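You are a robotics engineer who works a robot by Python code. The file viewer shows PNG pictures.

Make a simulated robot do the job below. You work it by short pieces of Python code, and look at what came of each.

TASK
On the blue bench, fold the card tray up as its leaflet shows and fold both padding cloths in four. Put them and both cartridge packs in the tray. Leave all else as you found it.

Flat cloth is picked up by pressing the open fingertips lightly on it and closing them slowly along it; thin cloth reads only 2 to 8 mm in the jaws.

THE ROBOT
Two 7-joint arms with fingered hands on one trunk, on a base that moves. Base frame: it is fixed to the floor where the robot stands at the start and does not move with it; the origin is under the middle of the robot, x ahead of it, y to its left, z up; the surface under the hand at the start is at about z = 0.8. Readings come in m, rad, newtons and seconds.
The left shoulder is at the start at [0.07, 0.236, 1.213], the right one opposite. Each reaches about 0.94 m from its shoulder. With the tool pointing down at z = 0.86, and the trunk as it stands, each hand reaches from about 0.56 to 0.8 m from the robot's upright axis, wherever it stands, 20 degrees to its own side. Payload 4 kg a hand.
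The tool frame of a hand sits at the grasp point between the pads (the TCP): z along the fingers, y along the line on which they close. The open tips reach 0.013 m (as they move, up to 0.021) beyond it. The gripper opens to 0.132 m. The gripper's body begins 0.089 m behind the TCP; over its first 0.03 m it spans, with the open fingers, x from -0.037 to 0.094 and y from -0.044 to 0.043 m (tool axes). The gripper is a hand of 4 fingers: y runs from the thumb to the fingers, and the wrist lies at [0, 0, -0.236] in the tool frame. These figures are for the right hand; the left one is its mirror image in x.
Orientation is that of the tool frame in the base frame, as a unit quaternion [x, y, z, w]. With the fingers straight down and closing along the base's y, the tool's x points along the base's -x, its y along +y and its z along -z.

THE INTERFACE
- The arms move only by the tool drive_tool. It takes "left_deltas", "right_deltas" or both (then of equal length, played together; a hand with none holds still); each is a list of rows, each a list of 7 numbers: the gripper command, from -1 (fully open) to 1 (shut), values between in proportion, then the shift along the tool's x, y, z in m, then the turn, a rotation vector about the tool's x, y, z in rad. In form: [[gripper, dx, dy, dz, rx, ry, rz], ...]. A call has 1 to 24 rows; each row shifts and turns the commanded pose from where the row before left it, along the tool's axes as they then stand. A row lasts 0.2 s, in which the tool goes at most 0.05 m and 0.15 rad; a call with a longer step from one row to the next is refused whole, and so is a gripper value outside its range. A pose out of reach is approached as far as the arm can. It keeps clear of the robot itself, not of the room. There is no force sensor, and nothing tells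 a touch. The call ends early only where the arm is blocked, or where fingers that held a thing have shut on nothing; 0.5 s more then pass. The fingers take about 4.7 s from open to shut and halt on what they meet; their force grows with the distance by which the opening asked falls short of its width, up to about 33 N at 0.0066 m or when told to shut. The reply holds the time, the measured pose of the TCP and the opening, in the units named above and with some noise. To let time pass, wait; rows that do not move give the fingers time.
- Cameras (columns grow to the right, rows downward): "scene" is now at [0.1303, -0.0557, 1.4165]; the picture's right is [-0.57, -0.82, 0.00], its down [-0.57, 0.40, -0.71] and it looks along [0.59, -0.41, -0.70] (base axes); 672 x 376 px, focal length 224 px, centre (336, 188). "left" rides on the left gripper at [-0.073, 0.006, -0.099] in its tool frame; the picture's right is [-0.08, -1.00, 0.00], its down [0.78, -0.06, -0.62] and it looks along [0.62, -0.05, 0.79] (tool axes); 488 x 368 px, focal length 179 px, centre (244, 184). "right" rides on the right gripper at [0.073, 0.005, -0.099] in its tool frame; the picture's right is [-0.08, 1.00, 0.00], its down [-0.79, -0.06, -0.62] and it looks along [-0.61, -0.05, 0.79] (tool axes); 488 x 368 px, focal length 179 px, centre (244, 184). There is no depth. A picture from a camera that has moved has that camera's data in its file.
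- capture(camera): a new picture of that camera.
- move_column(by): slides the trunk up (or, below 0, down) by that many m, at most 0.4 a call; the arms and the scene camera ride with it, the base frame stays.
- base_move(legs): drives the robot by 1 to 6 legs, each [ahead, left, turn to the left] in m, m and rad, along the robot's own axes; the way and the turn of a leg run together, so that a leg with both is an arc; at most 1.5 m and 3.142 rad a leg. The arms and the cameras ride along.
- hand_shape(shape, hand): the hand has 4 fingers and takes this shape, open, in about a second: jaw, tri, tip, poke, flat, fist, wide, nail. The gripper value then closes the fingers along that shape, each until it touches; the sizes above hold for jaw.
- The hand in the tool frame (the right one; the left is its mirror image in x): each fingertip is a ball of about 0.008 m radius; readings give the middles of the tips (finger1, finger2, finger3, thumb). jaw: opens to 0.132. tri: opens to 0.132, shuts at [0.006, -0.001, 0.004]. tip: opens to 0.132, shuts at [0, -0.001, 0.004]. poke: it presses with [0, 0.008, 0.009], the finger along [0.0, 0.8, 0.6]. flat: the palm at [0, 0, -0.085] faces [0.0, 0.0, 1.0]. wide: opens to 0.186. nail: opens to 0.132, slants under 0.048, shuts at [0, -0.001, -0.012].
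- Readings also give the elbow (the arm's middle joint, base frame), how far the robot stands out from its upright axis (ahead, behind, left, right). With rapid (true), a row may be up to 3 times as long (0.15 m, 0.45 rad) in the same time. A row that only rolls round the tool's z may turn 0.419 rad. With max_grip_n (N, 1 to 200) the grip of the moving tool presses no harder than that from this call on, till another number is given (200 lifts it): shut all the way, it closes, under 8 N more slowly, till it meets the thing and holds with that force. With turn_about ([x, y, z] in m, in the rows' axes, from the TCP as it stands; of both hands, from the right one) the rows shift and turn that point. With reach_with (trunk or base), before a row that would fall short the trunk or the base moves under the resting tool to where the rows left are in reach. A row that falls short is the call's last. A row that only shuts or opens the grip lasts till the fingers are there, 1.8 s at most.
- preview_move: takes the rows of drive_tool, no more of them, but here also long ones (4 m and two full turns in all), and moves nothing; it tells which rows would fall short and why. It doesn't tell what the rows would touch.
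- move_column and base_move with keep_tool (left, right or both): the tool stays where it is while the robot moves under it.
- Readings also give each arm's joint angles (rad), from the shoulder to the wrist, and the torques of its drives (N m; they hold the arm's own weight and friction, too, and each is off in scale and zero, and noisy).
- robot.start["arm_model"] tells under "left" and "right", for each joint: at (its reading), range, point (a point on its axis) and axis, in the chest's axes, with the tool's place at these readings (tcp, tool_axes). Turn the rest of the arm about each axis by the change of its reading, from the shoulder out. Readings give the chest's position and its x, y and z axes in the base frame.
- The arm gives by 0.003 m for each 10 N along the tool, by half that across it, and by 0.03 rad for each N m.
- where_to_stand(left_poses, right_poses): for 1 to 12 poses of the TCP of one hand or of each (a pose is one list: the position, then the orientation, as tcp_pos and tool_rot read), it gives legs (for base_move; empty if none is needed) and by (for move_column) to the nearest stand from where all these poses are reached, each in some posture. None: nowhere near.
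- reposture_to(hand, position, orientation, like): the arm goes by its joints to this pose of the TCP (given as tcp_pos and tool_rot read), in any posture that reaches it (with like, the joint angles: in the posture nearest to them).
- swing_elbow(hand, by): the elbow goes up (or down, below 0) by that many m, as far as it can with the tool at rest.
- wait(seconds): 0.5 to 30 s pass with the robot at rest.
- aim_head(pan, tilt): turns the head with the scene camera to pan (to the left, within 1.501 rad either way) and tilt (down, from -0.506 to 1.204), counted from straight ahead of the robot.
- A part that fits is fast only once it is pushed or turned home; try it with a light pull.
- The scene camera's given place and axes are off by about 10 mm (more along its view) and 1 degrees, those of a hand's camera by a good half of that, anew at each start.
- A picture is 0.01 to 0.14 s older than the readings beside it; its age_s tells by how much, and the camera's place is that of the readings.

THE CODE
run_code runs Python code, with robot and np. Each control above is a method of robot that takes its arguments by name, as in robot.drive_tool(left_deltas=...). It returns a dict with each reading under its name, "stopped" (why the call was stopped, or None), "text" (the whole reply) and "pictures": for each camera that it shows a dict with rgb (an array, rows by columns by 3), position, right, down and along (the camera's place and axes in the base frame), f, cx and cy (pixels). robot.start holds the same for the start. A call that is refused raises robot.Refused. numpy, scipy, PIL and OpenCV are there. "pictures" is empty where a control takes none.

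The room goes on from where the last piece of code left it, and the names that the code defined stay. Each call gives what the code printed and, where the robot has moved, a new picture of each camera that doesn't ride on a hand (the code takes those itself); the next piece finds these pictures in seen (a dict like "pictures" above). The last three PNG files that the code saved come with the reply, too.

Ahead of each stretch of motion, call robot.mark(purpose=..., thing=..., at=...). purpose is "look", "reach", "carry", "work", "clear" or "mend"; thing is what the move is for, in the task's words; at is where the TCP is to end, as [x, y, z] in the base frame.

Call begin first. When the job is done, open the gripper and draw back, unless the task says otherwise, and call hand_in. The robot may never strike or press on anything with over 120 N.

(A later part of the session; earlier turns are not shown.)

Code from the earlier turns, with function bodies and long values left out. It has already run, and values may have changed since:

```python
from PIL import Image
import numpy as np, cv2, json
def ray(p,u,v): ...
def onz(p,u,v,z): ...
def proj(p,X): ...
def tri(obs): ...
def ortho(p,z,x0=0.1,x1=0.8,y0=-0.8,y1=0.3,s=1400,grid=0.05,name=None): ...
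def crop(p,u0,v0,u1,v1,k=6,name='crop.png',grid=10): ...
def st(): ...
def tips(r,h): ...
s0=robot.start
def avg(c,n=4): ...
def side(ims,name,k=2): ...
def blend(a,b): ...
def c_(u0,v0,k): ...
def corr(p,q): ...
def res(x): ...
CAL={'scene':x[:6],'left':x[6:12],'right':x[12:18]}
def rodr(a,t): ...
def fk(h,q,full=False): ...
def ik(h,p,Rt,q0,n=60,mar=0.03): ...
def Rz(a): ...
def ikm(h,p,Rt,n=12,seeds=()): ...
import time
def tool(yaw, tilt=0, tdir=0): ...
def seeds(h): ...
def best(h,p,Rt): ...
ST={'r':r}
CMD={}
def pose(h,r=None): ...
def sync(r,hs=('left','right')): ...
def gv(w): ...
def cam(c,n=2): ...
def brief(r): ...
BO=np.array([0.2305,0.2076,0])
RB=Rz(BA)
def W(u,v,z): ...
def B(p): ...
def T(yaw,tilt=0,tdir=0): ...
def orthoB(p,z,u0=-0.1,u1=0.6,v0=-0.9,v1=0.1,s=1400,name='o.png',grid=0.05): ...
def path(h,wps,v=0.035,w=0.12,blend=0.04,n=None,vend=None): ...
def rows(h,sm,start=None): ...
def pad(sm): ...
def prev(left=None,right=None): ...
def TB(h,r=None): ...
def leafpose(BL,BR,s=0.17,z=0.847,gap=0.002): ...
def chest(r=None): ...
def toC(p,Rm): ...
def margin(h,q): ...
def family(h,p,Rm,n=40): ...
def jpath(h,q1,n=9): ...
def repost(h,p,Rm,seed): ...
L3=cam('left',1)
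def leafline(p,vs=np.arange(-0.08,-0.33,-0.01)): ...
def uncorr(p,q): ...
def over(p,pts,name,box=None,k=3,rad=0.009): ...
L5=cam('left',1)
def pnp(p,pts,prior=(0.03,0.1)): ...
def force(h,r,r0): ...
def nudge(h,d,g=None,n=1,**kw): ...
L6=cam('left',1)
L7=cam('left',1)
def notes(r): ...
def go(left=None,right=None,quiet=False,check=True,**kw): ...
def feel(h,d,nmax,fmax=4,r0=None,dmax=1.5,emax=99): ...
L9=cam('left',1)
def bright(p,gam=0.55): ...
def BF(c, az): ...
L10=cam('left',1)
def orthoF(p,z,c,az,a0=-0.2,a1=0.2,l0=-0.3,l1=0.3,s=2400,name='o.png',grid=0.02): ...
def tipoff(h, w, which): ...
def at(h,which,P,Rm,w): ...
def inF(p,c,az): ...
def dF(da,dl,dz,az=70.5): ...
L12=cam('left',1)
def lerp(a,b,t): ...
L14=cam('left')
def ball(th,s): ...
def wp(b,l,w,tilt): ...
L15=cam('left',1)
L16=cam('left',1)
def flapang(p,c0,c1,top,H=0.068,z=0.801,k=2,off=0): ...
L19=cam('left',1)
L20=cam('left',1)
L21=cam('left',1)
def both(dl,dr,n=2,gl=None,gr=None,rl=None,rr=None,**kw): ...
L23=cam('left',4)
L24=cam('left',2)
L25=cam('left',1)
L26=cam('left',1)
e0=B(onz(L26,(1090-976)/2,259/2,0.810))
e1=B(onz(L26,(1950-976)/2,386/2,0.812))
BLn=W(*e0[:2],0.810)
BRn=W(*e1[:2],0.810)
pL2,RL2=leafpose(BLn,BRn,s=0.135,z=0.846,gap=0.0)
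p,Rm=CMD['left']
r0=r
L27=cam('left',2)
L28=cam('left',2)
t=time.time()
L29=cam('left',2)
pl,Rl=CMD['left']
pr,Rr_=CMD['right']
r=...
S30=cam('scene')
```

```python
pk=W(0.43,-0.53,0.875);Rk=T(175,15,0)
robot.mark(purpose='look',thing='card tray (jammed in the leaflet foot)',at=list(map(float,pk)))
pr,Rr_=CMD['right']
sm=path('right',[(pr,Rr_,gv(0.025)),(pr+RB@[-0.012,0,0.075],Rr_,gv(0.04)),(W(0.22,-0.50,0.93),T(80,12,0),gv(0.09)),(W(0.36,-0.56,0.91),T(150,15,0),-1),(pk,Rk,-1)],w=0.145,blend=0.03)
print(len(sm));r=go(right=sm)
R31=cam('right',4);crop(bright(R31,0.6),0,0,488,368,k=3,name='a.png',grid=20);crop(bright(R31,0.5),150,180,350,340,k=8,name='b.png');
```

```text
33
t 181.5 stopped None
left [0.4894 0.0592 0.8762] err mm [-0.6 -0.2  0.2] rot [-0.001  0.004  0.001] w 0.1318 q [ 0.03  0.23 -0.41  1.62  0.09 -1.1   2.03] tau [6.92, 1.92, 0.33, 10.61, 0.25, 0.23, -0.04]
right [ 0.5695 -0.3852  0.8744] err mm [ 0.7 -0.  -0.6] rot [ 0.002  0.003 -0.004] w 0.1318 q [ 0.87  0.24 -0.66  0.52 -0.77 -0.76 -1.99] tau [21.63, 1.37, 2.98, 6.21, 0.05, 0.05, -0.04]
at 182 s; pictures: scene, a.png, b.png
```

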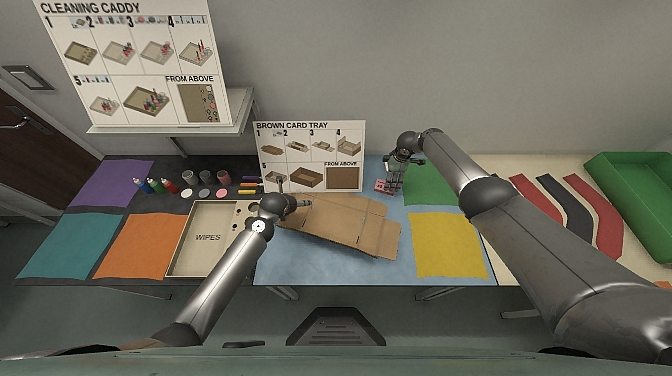

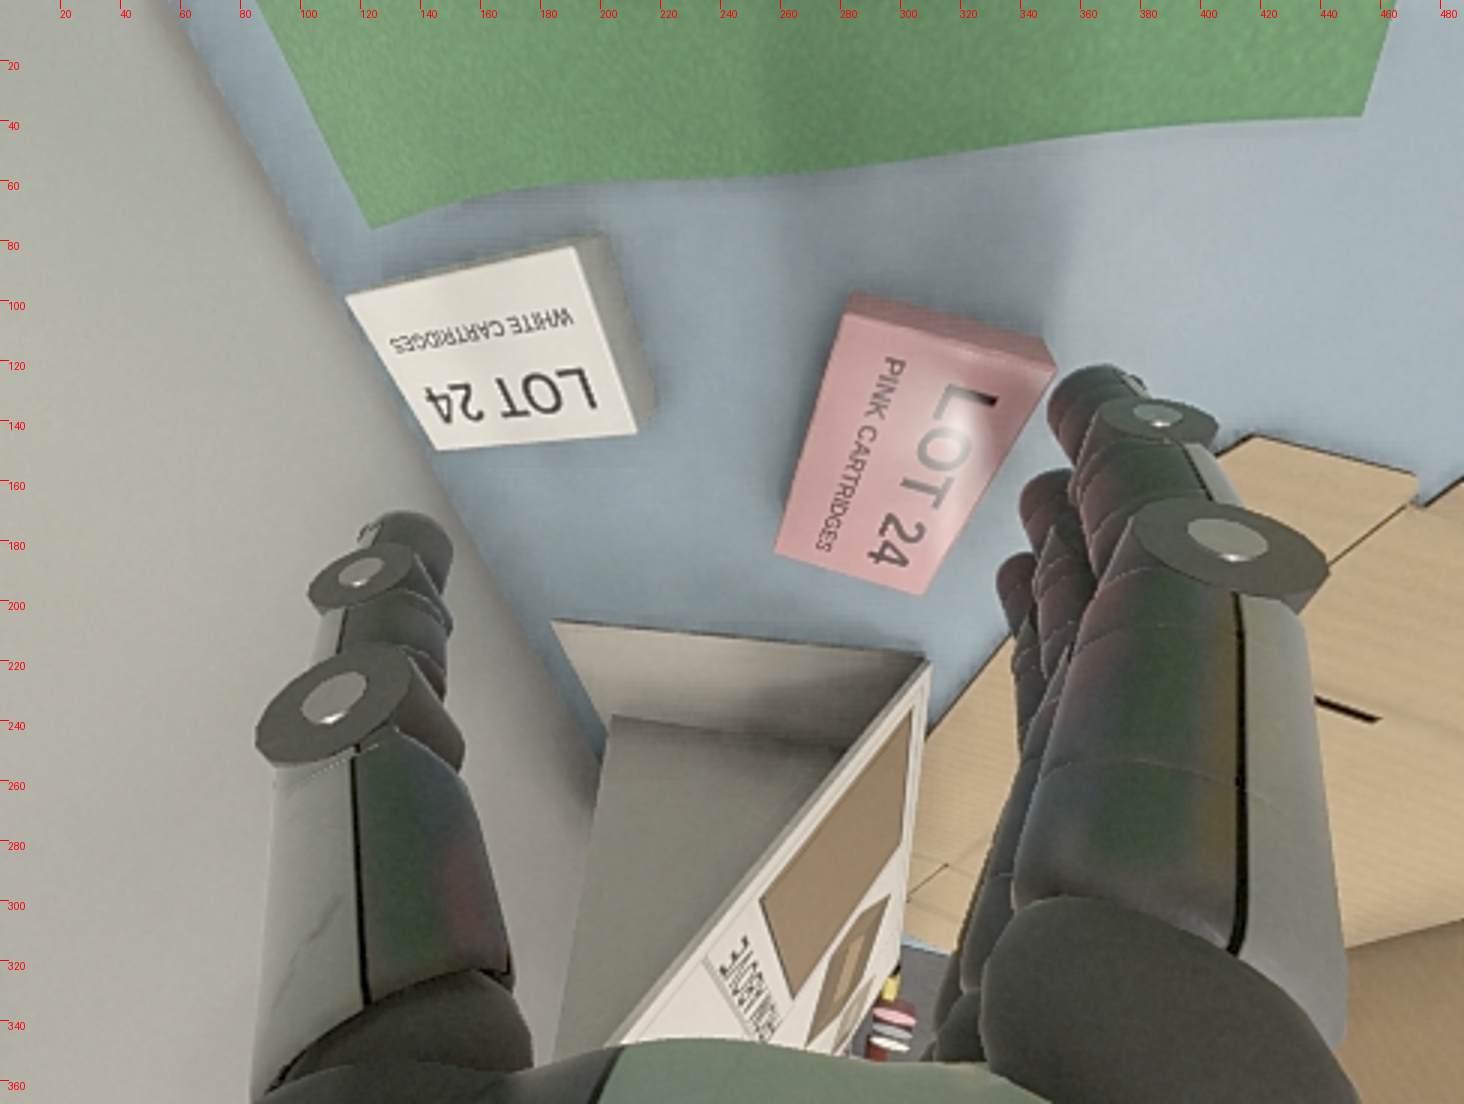

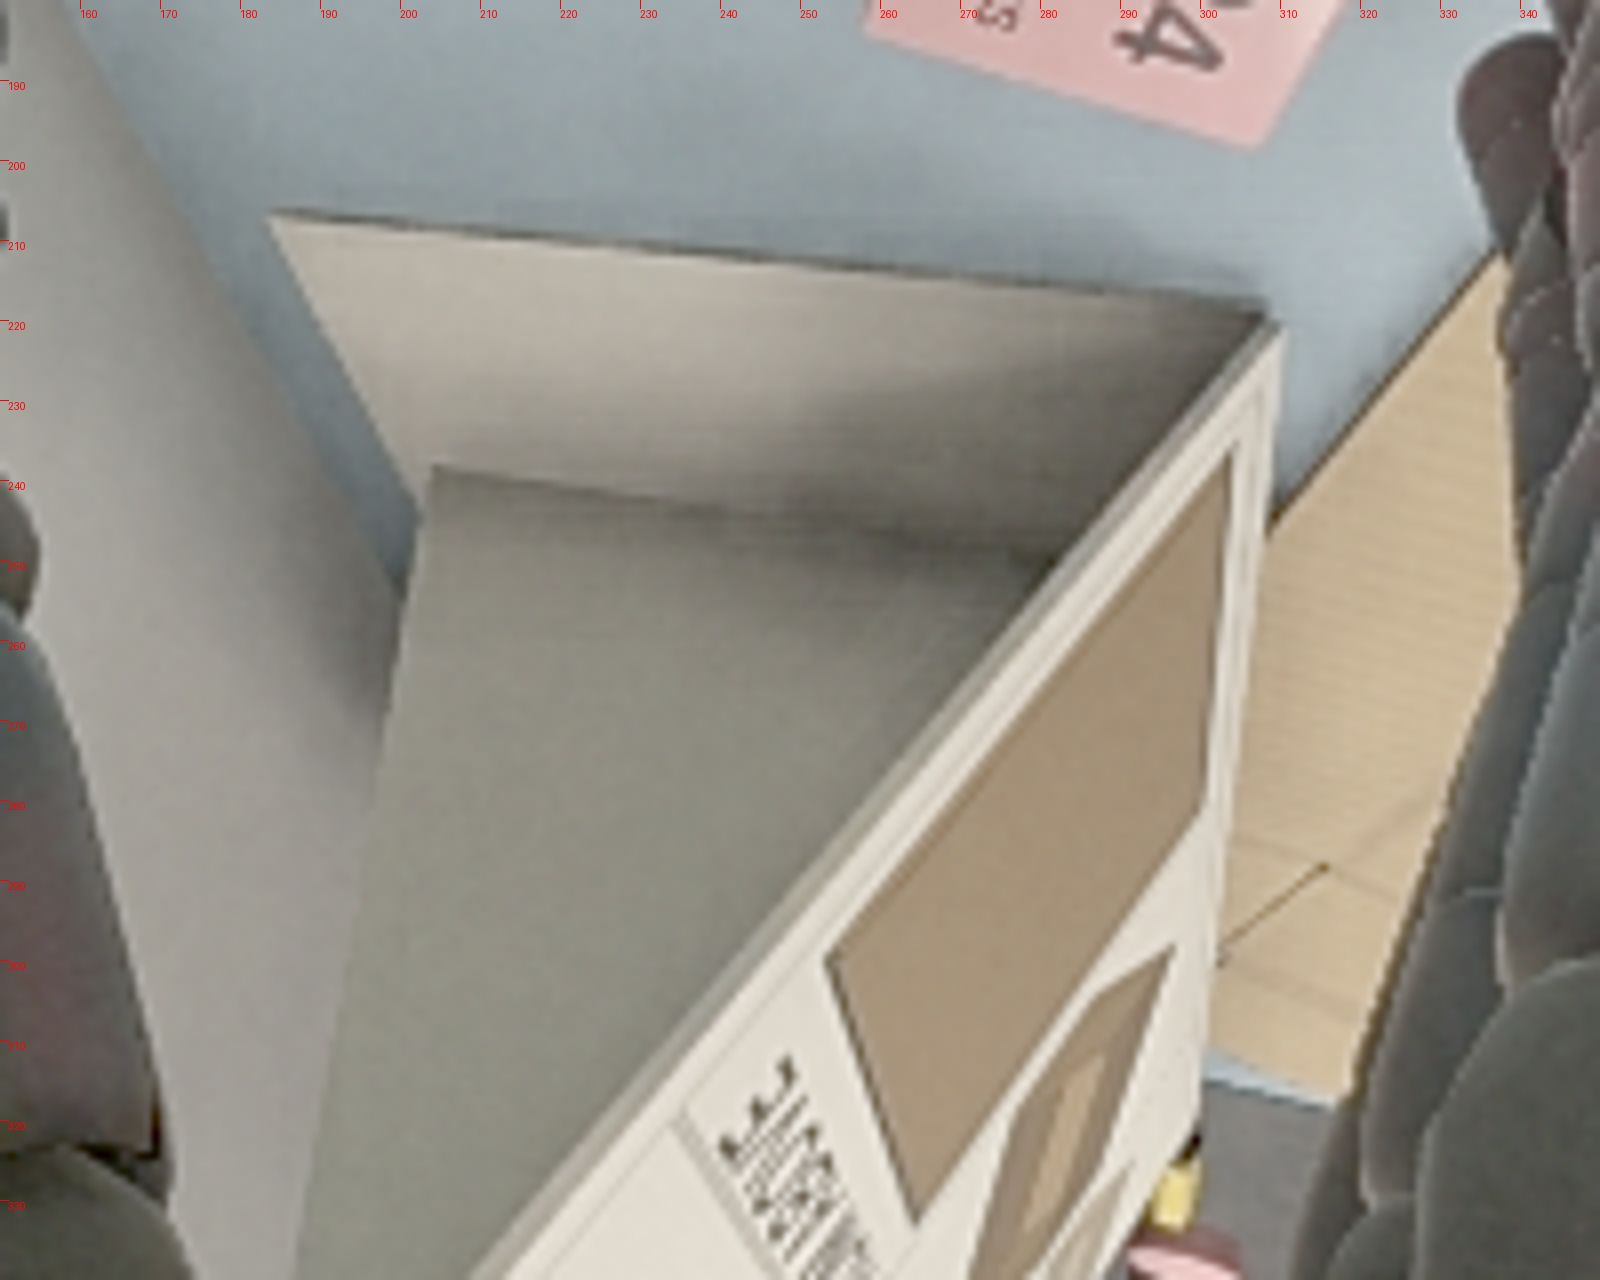

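```python
from scipy.ndimage import map_coordinates, gaussian_filter1d
L32=cam('left',4)
def samp(p,U,V,z,ch):
    X=np.stack([U,V,np.full_like(U,z)],-1)@RB.T+BO;uv=proj(p,X)
    return map_coordinates(ch,[uv[...,1]-.5,uv[...,0]-.5],order=1,mode='nearest')
def relpose(p,slit,z=0.812,show=False):
    rgb=p['rgb'].astype(float);g=rgb.mean(2);br=rgb[...,2]/(rgb[...,0]+1)
    u0,v0=slit
    # leaflet edge: blue/red ratio step
    vs=v0+np.arange(-0.012,0.046,0.002);vs=np.r_[vs,v0+np.arange(0.085,0.125,0.002)];us=u0+np.arange(0.008,0.045,0.0002)
    A=samp(p,*np.meshgrid(us,vs),z,rgb[...,2]);d=gaussian_filter1d(A,4,axis=1,order=1);ue=us[d.argmax(1)]
    ok=np.ones(len(vs),bool)
    for _ in range(4):
        f=np.polyfit(vs[ok],ue[ok],1);ok=np.abs(np.polyval(f,vs)-ue)<max(0.0005,2*np.median(np.abs(np.polyval(f,vs)-ue)))
    # slit centre line
    vs2=v0+np.arange(0.012,0.046,0.001);res_=[]
    for v in vs2:
        uc=u0+(v-v0)*np.tan(np.radians(20)+f[0]);uu=uc+np.arange(-0.004,0.004,0.0001)
        a_=samp(p,uu,np.full_like(uu,v),z,rgb[...,0]);a_=gaussian_filter1d(a_,3);w_=np.clip(np.percentile(a_,45)-a_,0,None)**2;res_.append((uu*w_).sum()/w_.sum())
    f2=np.polyfit(vs2,res_,1)
    vx=(f2[1]-f[1])/(f[0]-f2[0])
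    # panel line foot
    vv=v0+np.arange(0.095,0.125,0.0001);o=[]
    for du in (0.006,0.008,0.010,0.012):
        a_=gaussian_filter1d(samp(p,np.polyval(f,vv)+du,vv,z,g),8);o.append(vv[(a_-gaussian_filter1d(a_,40)).argmin()])
    vl=np.polyval(np.polyfit([0.006,0.008,0.010,0.012],o,1),0.003)
    return 'angle %.2f  cross->line %.1f mm  edge slope %.2f'%(np.degrees(np.arctan(f2[0])-np.arctan(f[0])),1000*(vl-vx),np.degrees(np.arctan(f[0])))
for nm,p,px in (('L5',L5,(918/3,597/3)),('L6',L6,(309,187.5)),('L7',L7,(306,200)),('L9',L9,(308,189.5)),('L19',L19,(306,190)),('L23',L23,(322,215)),('L27',L27,(331,207)),('L28',L28,(335,214)),('L29',L29,(335.3,214))):
    s_=B(onz(p,*px,0.812))[:2];print(nm,s_,relpose(p,s_))
crop(bright(L32,0.7),0,0,488,368,k=3,name='a.png',grid=20);
```

```text
L5 [ 0.3895 -0.205 ] angle 19.79  cross->line 54.0 mm  edge slope -0.24
L6 [ 0.3893 -0.2061] angle 20.46  cross->line 55.6 mm  edge slope -0.09
L7 [ 0.3778 -0.2044] angle 19.30  cross->line 50.9 mm  edge slope 2.29
L9 [ 0.3879 -0.2049] angle 20.03  cross->line 49.5 mm  edge slope -0.28
L19 [ 0.3873 -0.2025] angle 19.23  cross->line 43.9 mm  edge slope -0.03
L23 [ 0.3605 -0.2278] angle 19.09  cross->line 41.6 mm  edge slope 7.24
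L27 [ 0.3543 -0.201 ] angle 18.33  cross->line 40.4 mm  edge slope -0.12
L28 [ 0.3488 -0.2091] angle 18.73  cross->line 40.6 mm  edge slope 1.39
L29 [ 0.3486 -0.2123] angle 18.78  cross->line 40.7 mm  edge slope 2.25
at 186 s; pictures: a.png
```

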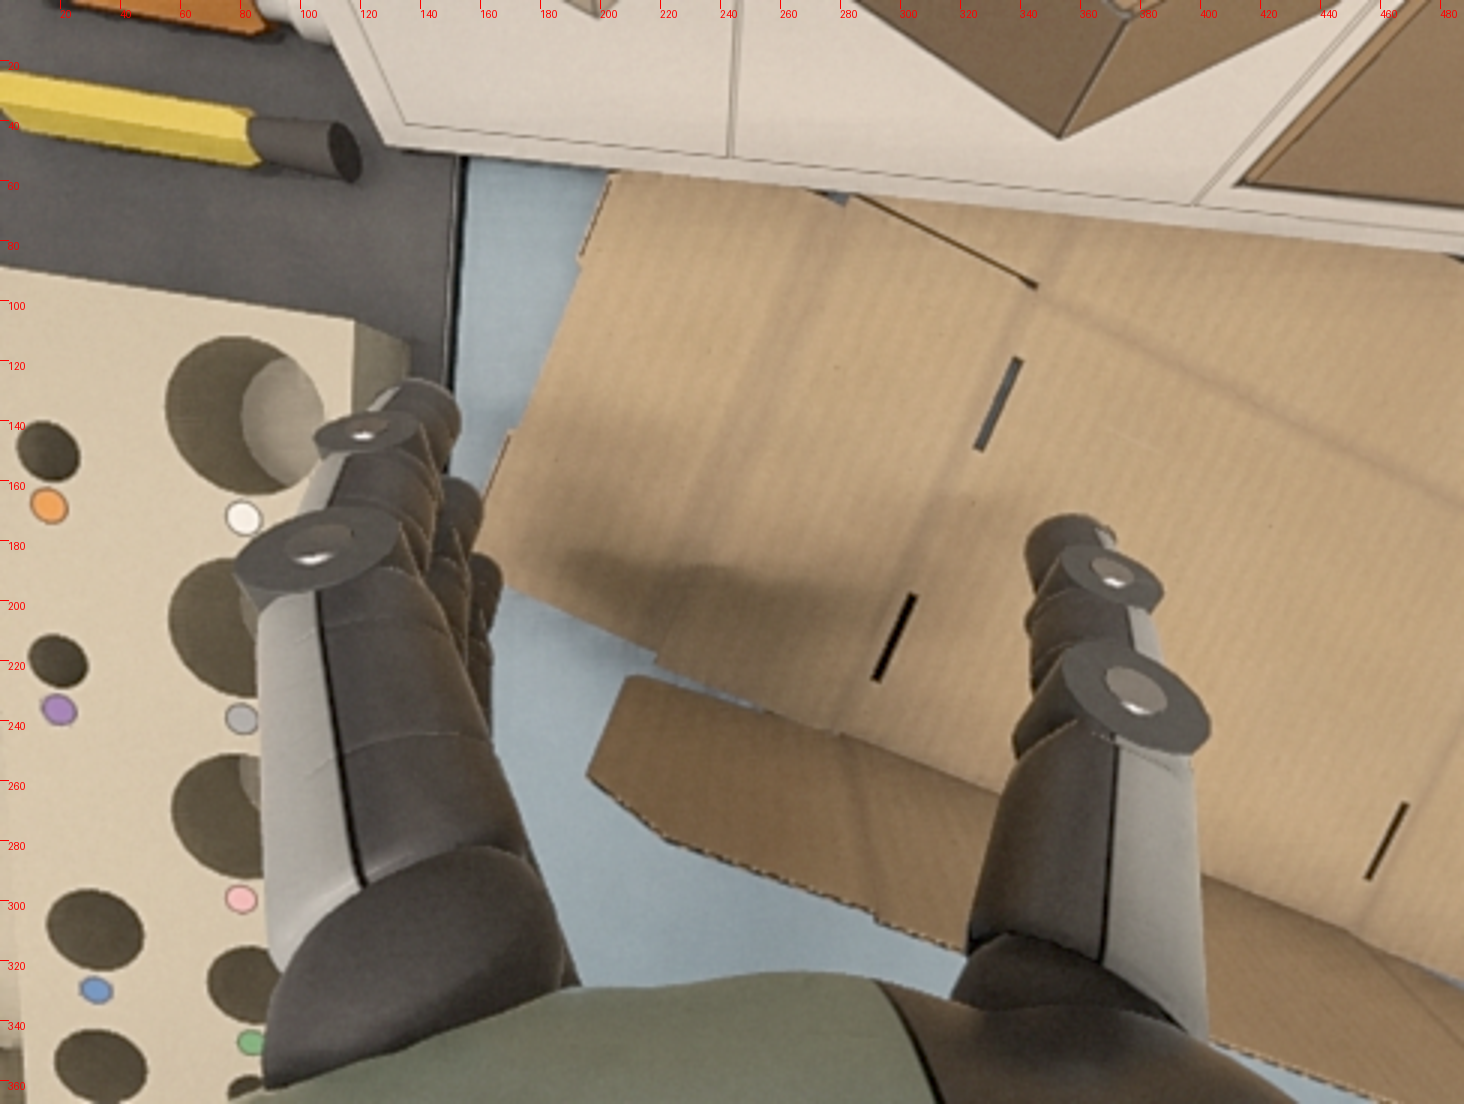

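```python
for nm,p,px in (('L3',L3,(945/3,133/3)),('L10',L10,(307,189.5)),('L12',L12,(307,189.5)),('L14',L14,(1015/3,135/3)),('L15',L15,(338,50)),('L16',L16,(338,50)),('L20',L20,(314,212.5)),('L21',L21,(319,214.5)),('L24',L24,None),('L25',L25,(329,189)),('L26',L26,(327.5,197.5)),('L32',L32,(1037/3,287/3))):
    s_=B(onz(p,*px,0.812))[:2] if px else np.array([0.354,-0.211])
    try:print(nm,s_,relpose(p,s_))
    except Exception as e:print(nm,'fail')
orthoB(bright(L32,0.7),0.812,0.2,0.42,-0.38,0.08,s=3500,name='a.png',grid=0.02);
```

```text
L3 [ 0.3706 -0.2019] angle 20.61  cross->line 43.5 mm  edge slope 4.19
L10 [ 0.389 -0.204] angle 19.84  cross->line 48.1 mm  edge slope -0.24
L12 [ 0.3884 -0.2039] angle 19.49  cross->line 46.5 mm  edge slope -0.22
L14 [ 0.3858 -0.2047] angle 17.15  cross->line 49.9 mm  edge slope 2.39
L15 [ 0.385  -0.2074] angle 19.13  cross->line 43.9 mm  edge slope 0.17
L16 [ 0.3855 -0.206 ] angle 19.61  cross->line 43.3 mm  edge slope -0.24
L20 [ 0.3622 -0.2158] angle 18.26  cross->line 41.4 mm  edge slope 4.18
L21 [ 0.3608 -0.2226] angle 19.35  cross->line 43.2 mm  edge slope 5.64
L24 [ 0.354 -0.211] angle 18.08  cross->line 41.7 mm  edge slope 2.20
L25 [ 0.3538 -0.2053] angle 18.21  cross->line 41.9 mm  edge slope 0.93
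L26 [ 0.3562 -0.2027] angle 18.27  cross->line 41.6 mm  edge slope -0.13
L32 [ 0.371  -0.1884] angle 19.09  cross->line 43.0 mm  edge slope -3.17
at 186 s; pictures: a.png
```

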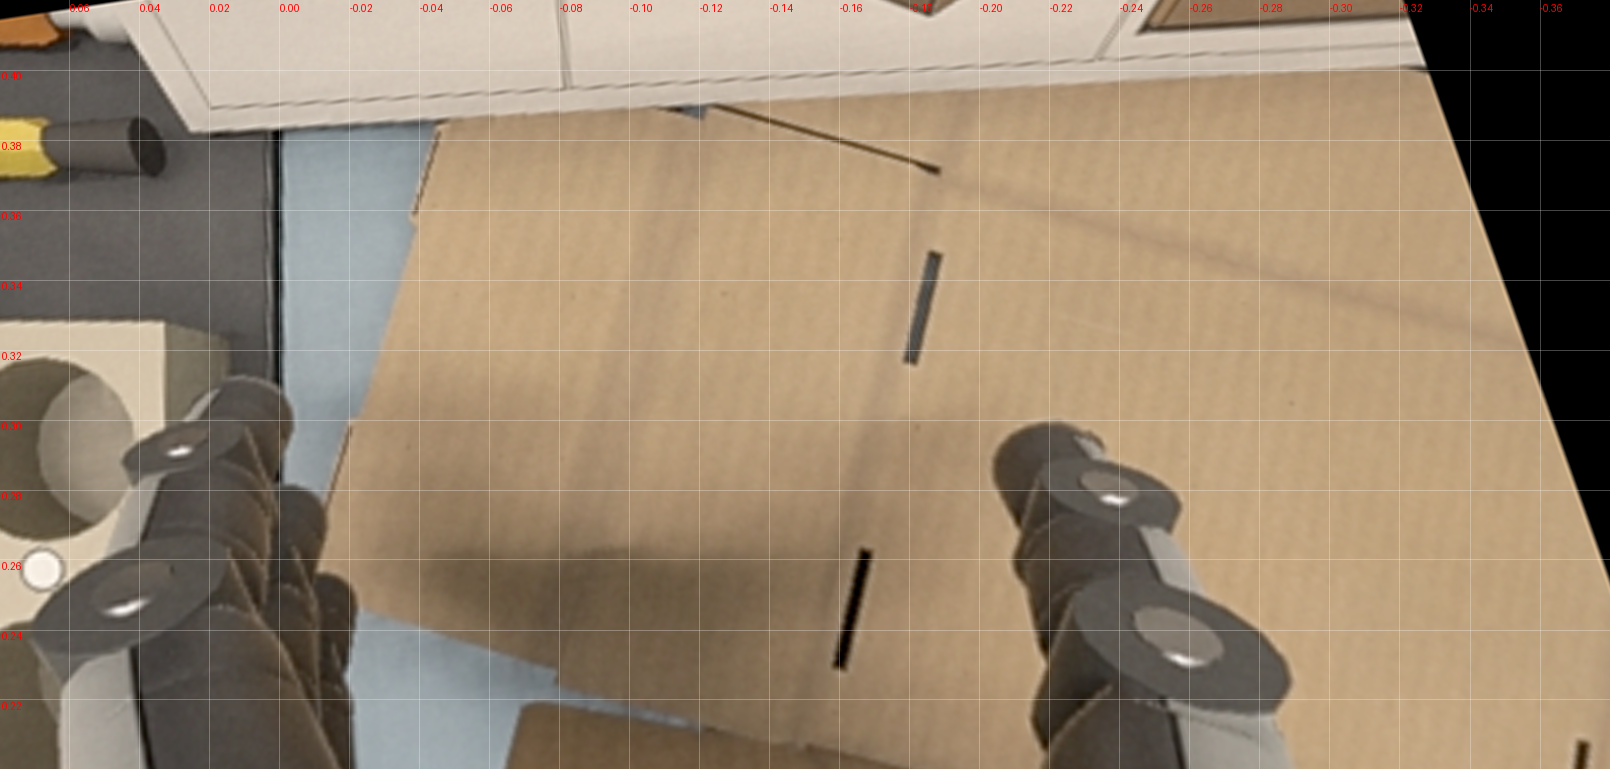

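```python
L33=cam('left',1);R33=cam('right',2)
f,n1,n2=leafline(L33,np.arange(-0.06,-0.30,-0.01));print(f,n1,n2)
BLn=W(np.polyval(f,0.02)-0.004,0.02,0.808);BRn=W(np.polyval(f,-0.4)-0.004,-0.4,0.808)
e_=(BLn-BRn)/np.linalg.norm(BLn-BRn);d_=np.array([e_[1],-e_[0],0]);n_=-0.866*d_+np.array([0,0,0.5])
az=np.degrees(np.arctan2(e_[1],e_[0]));Rm=tool(az,55,az-90)
ft=np.array(s0['left_fingertips'])@Rm.T
pT=BLn-0.21*e_;pT[2]=1.02;pT=pT+d_*(((pT+ft-BLn)@n_-0.009).min()-0.003)/0.866;print(B(pT))
robot.mark(purpose='mend',thing='card tray (jammed in the leaflet foot)',at=list(map(float,pT)))
r=go(left=path('left',[(pT-0.07*d_+[0,0,-0.01],Rm,-1),(pT,Rm,-1)]));rf=r
R34=cam('right',2)
r=go(left=path('left',[(pT+0.026*d_+[0,0,0.005],Rm,-1)],n=6));print(force('left',r,rf))
R35=cam('right',3);L35=cam('left',2)
crop(bright(R34,0.55),170,180,350,340,k=6,name='x.png').save('a.png');crop(bright(R35,0.55),170,180,350,340,k=6,name='b.png');crop(bright(L35,0.7),0,0,488,368,k=3,name='c.png',grid=20);
```

```text
[-0.0679  0.3866] 7 24
[ 0.4948 -0.1828  1.02  ]
t 193.1 stopped None
left [ 0.689  -0.0532  1.0207] err mm [-0.1 -0.2  0.7] rot [0.004 0.003 0.   ] w 0.1318 q [ 0.53  0.11 -0.68  1.23  0.34 -0.83  2.02] tau [14.17, -0.96, 1.22, 10.05, 0.47, 0.51, -0.04]
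right [ 0.5699 -0.3848  0.8743] err mm [ 1.1  0.4 -0.7] rot [ 0.002  0.003 -0.003] w 0.1318 q [ 0.87  0.24 -0.66  0.53 -0.77 -0.76 -1.99] tau [21.73, 2.0, 2.49, 5.99, 0.13, 0.16, -0.03]
t 194.8 stopped None
left [ 0.7147 -0.0552  1.0266] err mm [-0.3  0.3  1.6] rot [0.007 0.    0.004] w 0.1321 q [ 0.59  0.07 -0.65  1.12  0.3  -0.79  2.02] tau [13.87, -0.56, 0.99, 9.76, 0.37, 0.35, -0.1]
right [ 0.5693 -0.3848  0.8745] err mm [ 0.5  0.4 -0.5] rot [ 0.002  0.003 -0.003] w 0.1318 q [ 0.87  0.24 -0.66  0.52 -0.77 -0.76 -1.99] tau [22.1, 1.87, 3.03, 5.82, 0.23, 0.14, -0.14]
[-0.0959 -0.1004  0.7101]
at 195 s; pictures: scene, a.png, b.png, c.png
```

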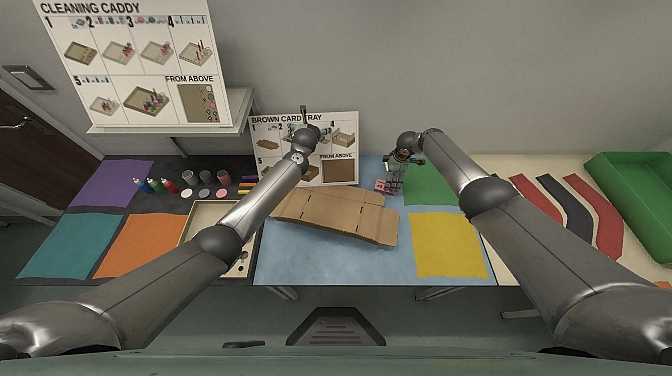

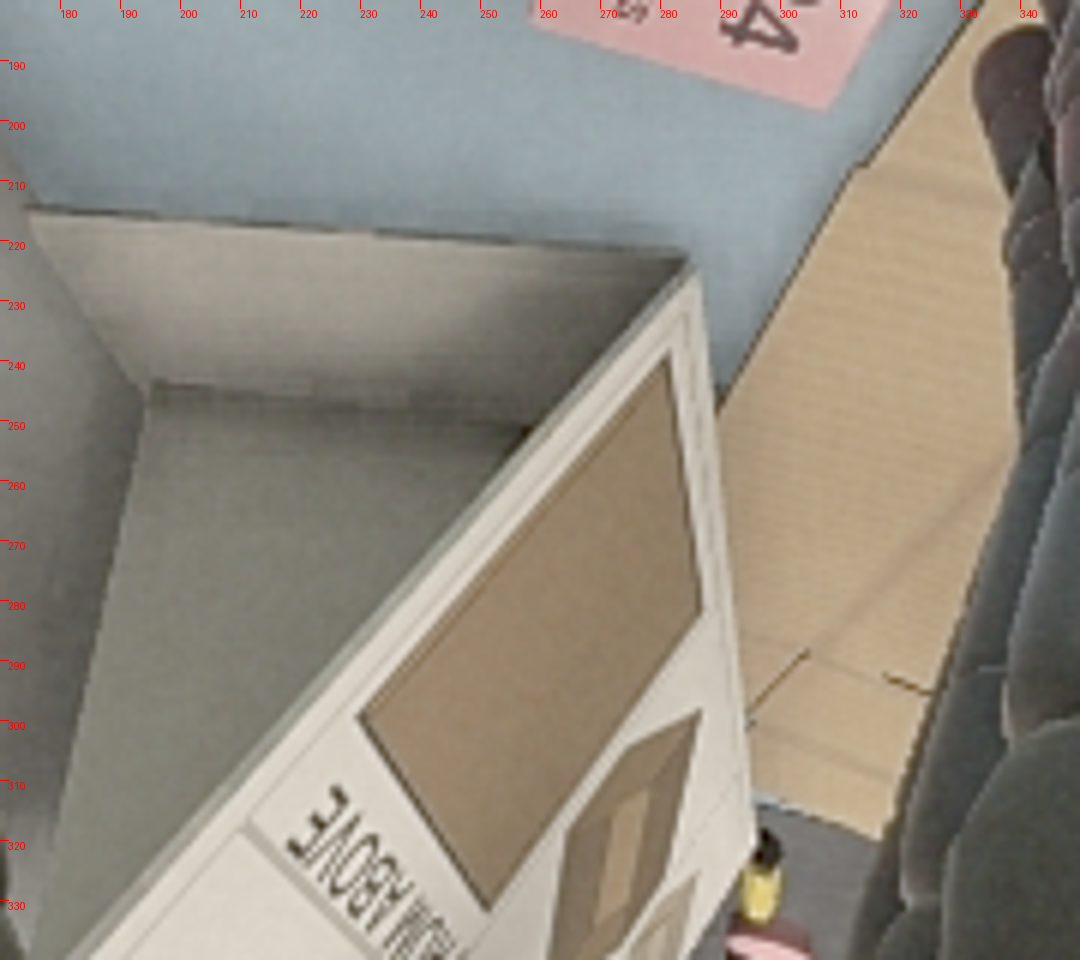

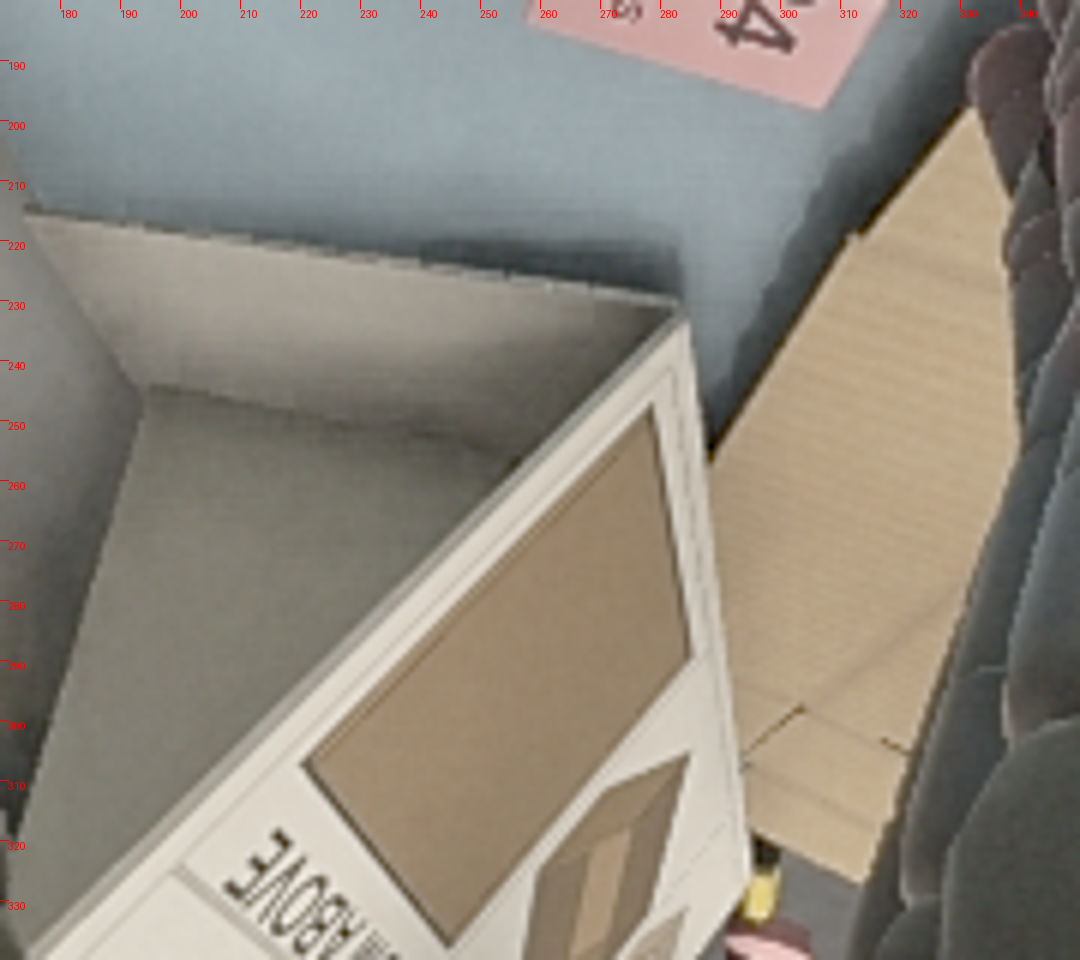

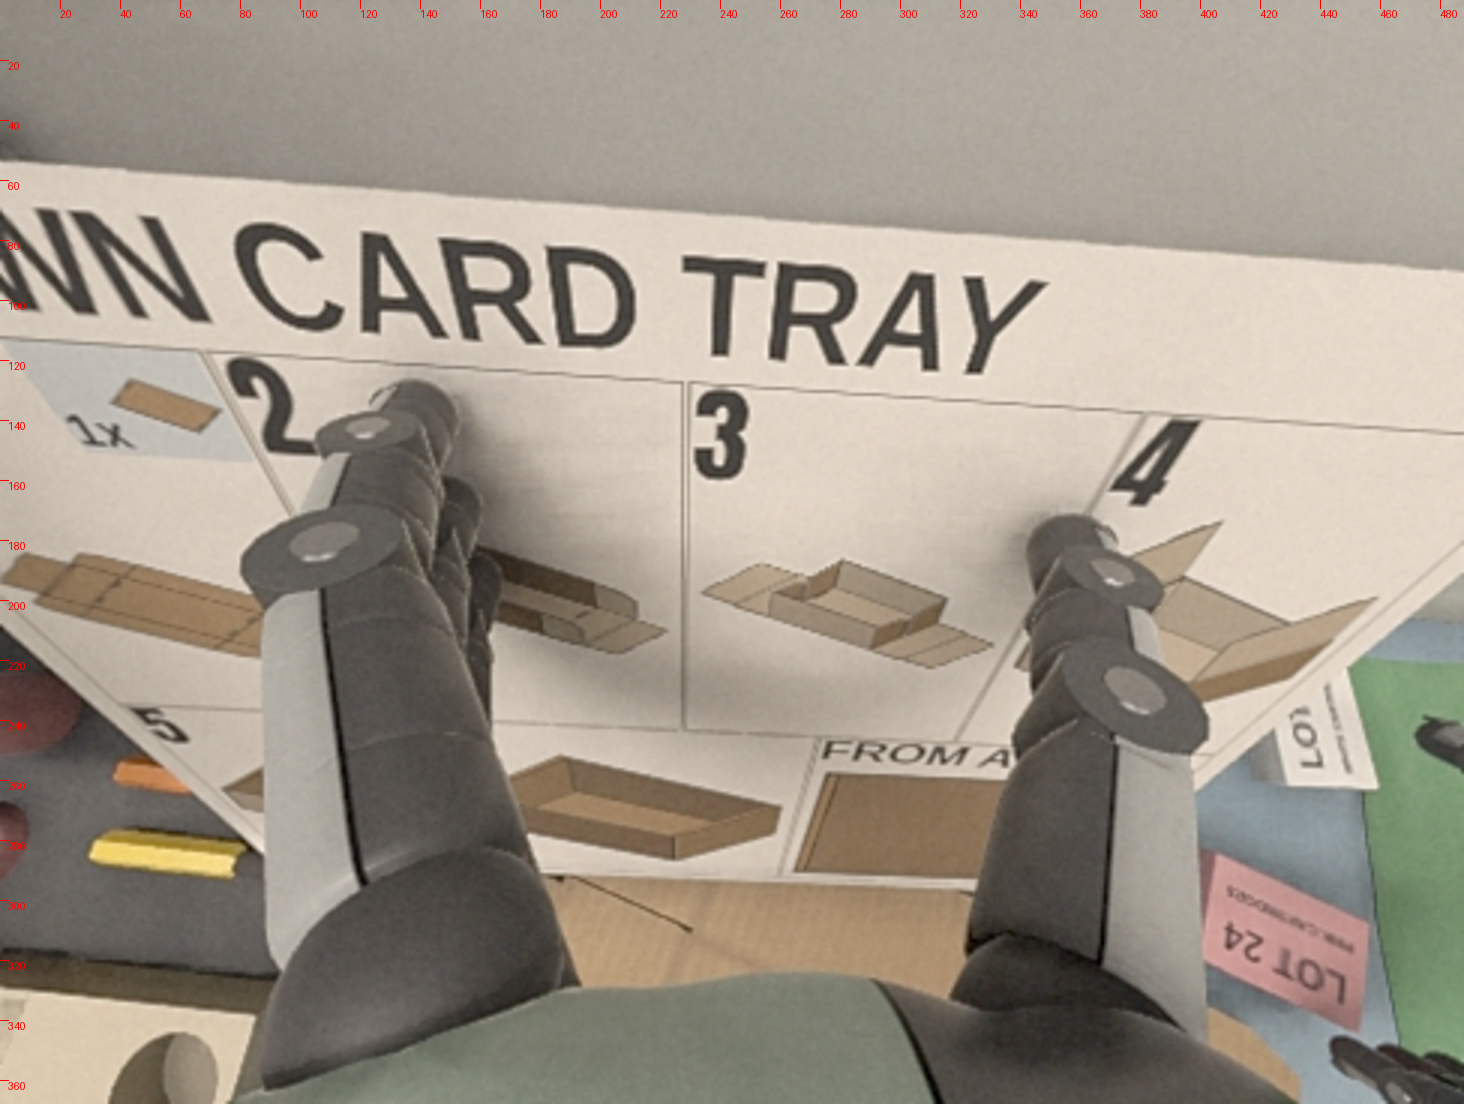

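```python
import inspect
ps=cam('scene',3);pl=cam('left',3);pr=cam('right',3)
Image.fromarray(ps['rgb']).resize((1344,752),Image.BICUBIC).save('s.png')
Image.fromarray(pl['rgb']).resize((1220,920),Image.BICUBIC).save('l.png')
Image.fromarray(pr['rgb']).resize((1220,920),Image.BICUBIC).save('r.png')
```

```text
at 197 s; pictures: s.png, l.png, r.png
```

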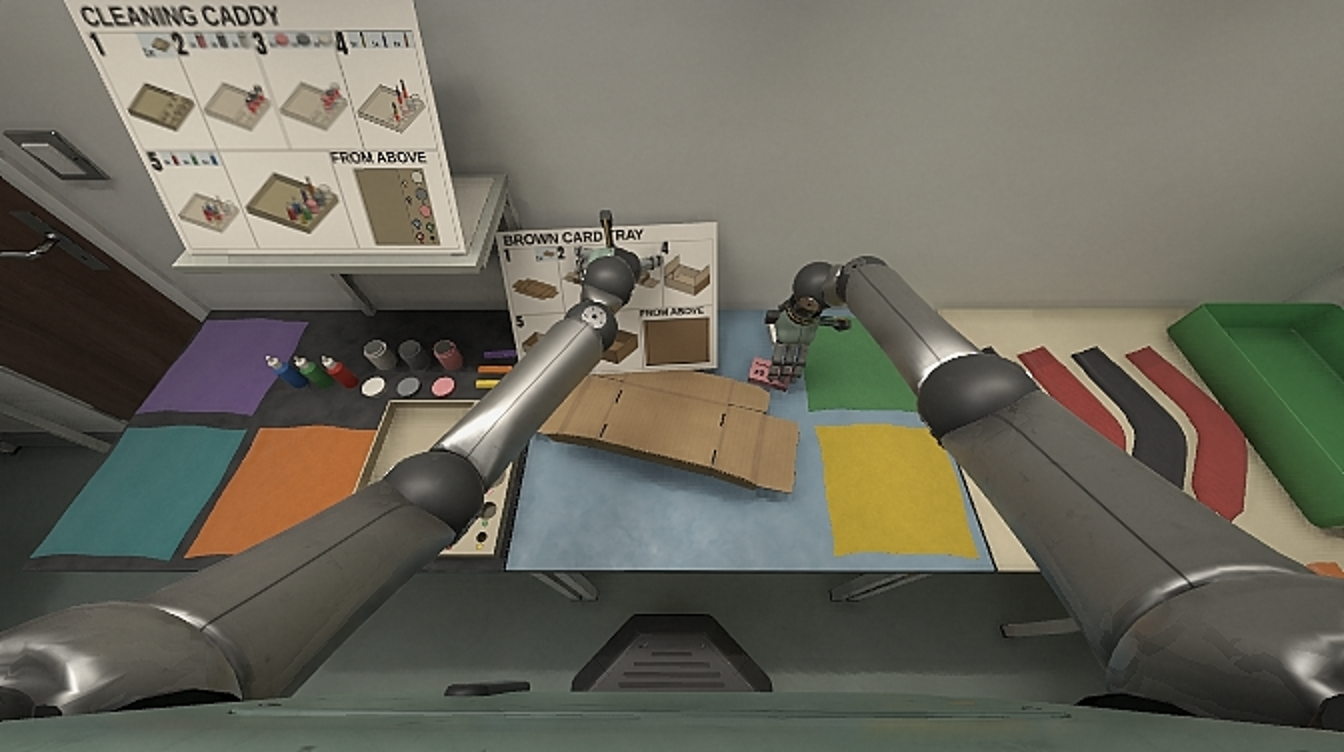

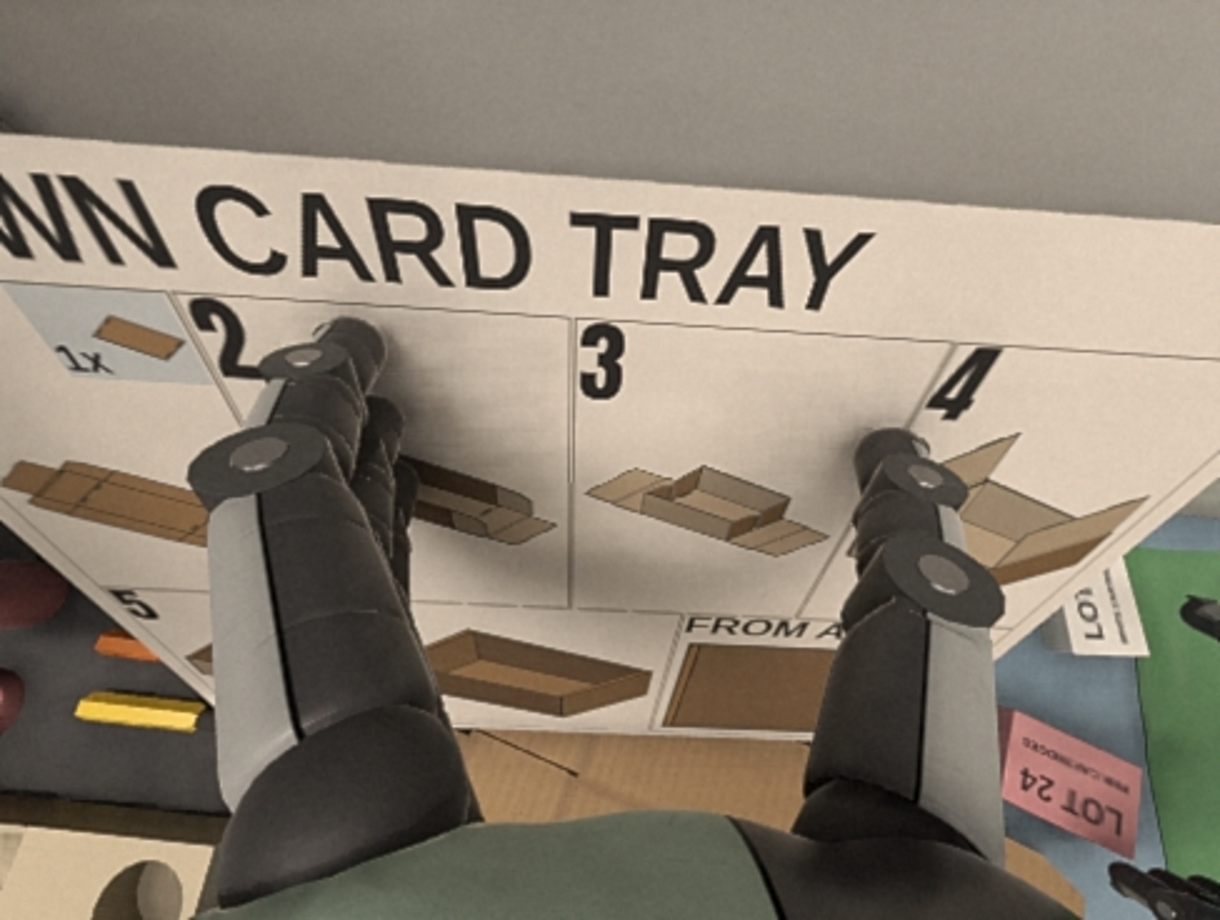

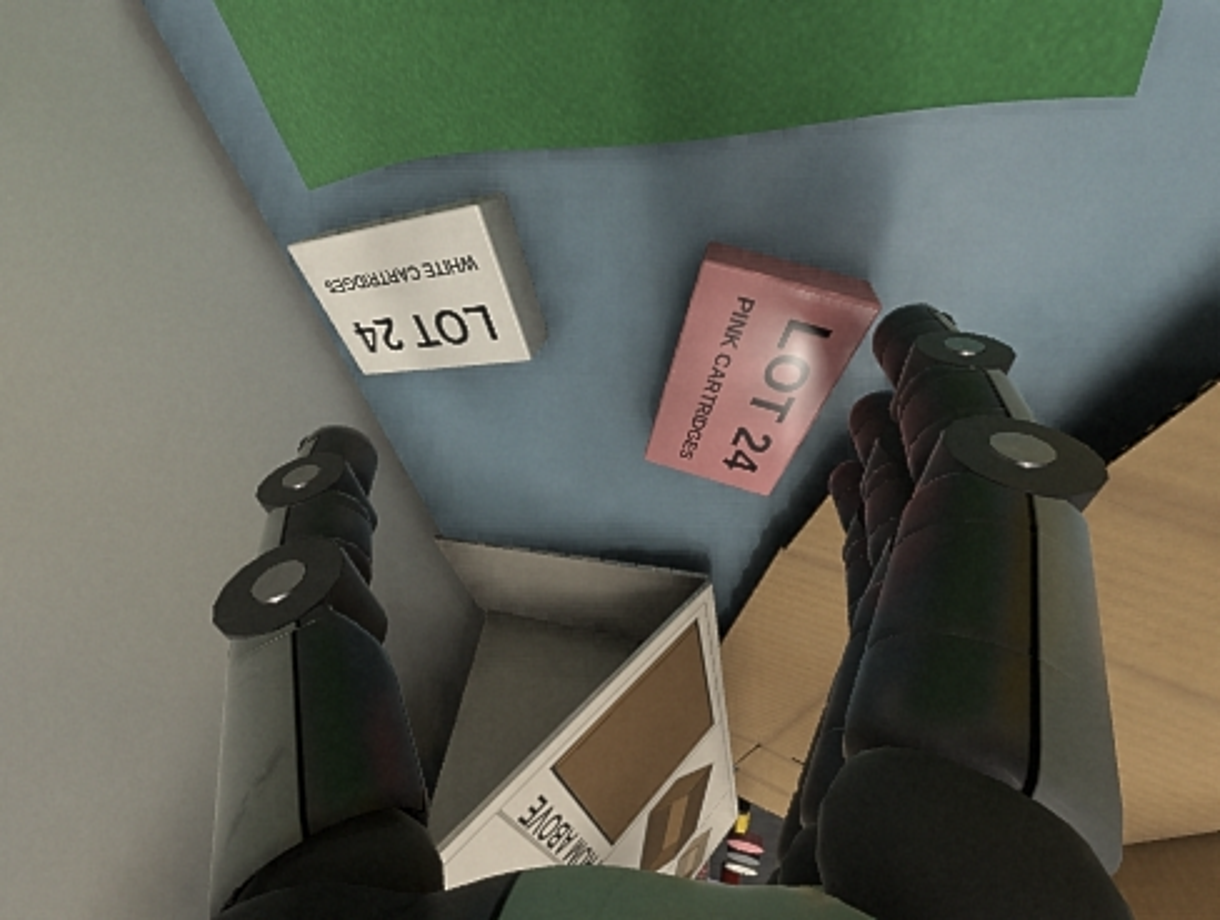

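```python
p0=corr(robot.start['pictures']['scene'],CAL['scene'])
a=orthoB(p0,0.805,0.0,0.6,-0.62,0.12,1500,'o0.png')
b=orthoB(ps,0.815,0.0,0.6,-0.62,0.12,1500,'o1.png')
crop(pr,230,190,380,368,6,'c.png')
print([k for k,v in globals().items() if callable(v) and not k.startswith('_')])
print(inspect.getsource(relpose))
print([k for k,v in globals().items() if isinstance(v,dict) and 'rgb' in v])
```

```text
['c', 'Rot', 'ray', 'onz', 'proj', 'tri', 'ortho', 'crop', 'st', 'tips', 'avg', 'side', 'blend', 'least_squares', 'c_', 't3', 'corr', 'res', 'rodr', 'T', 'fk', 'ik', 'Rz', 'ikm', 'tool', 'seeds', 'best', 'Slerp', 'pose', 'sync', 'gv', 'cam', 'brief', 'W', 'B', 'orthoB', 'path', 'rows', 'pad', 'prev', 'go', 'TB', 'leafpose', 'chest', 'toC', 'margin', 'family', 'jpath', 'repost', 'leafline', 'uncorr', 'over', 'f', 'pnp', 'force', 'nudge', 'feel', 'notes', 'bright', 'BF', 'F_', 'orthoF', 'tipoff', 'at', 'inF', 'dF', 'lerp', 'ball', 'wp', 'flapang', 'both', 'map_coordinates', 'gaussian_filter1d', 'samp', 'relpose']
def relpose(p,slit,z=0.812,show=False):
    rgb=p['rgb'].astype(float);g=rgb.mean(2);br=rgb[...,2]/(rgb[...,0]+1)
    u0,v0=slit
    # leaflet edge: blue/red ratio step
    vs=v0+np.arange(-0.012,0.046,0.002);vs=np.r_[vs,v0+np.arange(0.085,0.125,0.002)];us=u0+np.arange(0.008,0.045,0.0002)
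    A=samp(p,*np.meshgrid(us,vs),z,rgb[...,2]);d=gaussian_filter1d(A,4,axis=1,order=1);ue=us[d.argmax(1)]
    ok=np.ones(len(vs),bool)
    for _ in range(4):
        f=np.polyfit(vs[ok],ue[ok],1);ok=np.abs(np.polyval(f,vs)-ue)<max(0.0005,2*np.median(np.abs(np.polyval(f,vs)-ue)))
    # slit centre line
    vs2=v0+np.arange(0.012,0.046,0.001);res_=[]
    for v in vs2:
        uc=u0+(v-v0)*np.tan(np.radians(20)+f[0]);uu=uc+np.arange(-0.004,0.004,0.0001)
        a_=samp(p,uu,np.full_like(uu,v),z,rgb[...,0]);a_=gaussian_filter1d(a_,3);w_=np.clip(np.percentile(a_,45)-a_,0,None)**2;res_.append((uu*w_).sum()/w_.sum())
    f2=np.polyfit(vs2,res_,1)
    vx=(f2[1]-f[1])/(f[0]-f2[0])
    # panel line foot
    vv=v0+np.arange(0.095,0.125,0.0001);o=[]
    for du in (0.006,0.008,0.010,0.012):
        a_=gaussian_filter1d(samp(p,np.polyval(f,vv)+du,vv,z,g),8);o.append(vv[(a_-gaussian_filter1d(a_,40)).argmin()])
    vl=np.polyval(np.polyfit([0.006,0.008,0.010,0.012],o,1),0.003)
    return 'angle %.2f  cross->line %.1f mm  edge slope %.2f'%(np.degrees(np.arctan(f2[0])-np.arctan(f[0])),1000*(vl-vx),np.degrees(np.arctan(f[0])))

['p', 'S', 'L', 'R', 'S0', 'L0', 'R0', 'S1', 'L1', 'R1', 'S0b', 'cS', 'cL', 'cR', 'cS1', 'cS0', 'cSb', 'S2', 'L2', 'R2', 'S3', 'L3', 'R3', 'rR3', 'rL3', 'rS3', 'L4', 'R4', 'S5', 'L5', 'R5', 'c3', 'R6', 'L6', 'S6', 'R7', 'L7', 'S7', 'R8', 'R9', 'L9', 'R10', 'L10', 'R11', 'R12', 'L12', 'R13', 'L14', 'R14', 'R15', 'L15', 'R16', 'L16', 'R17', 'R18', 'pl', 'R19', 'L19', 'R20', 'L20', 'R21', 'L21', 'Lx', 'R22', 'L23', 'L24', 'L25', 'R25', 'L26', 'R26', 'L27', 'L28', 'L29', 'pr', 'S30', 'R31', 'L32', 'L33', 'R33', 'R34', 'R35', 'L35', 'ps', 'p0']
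at 197 s; pictures: o0.png, o1.png, c.png
```

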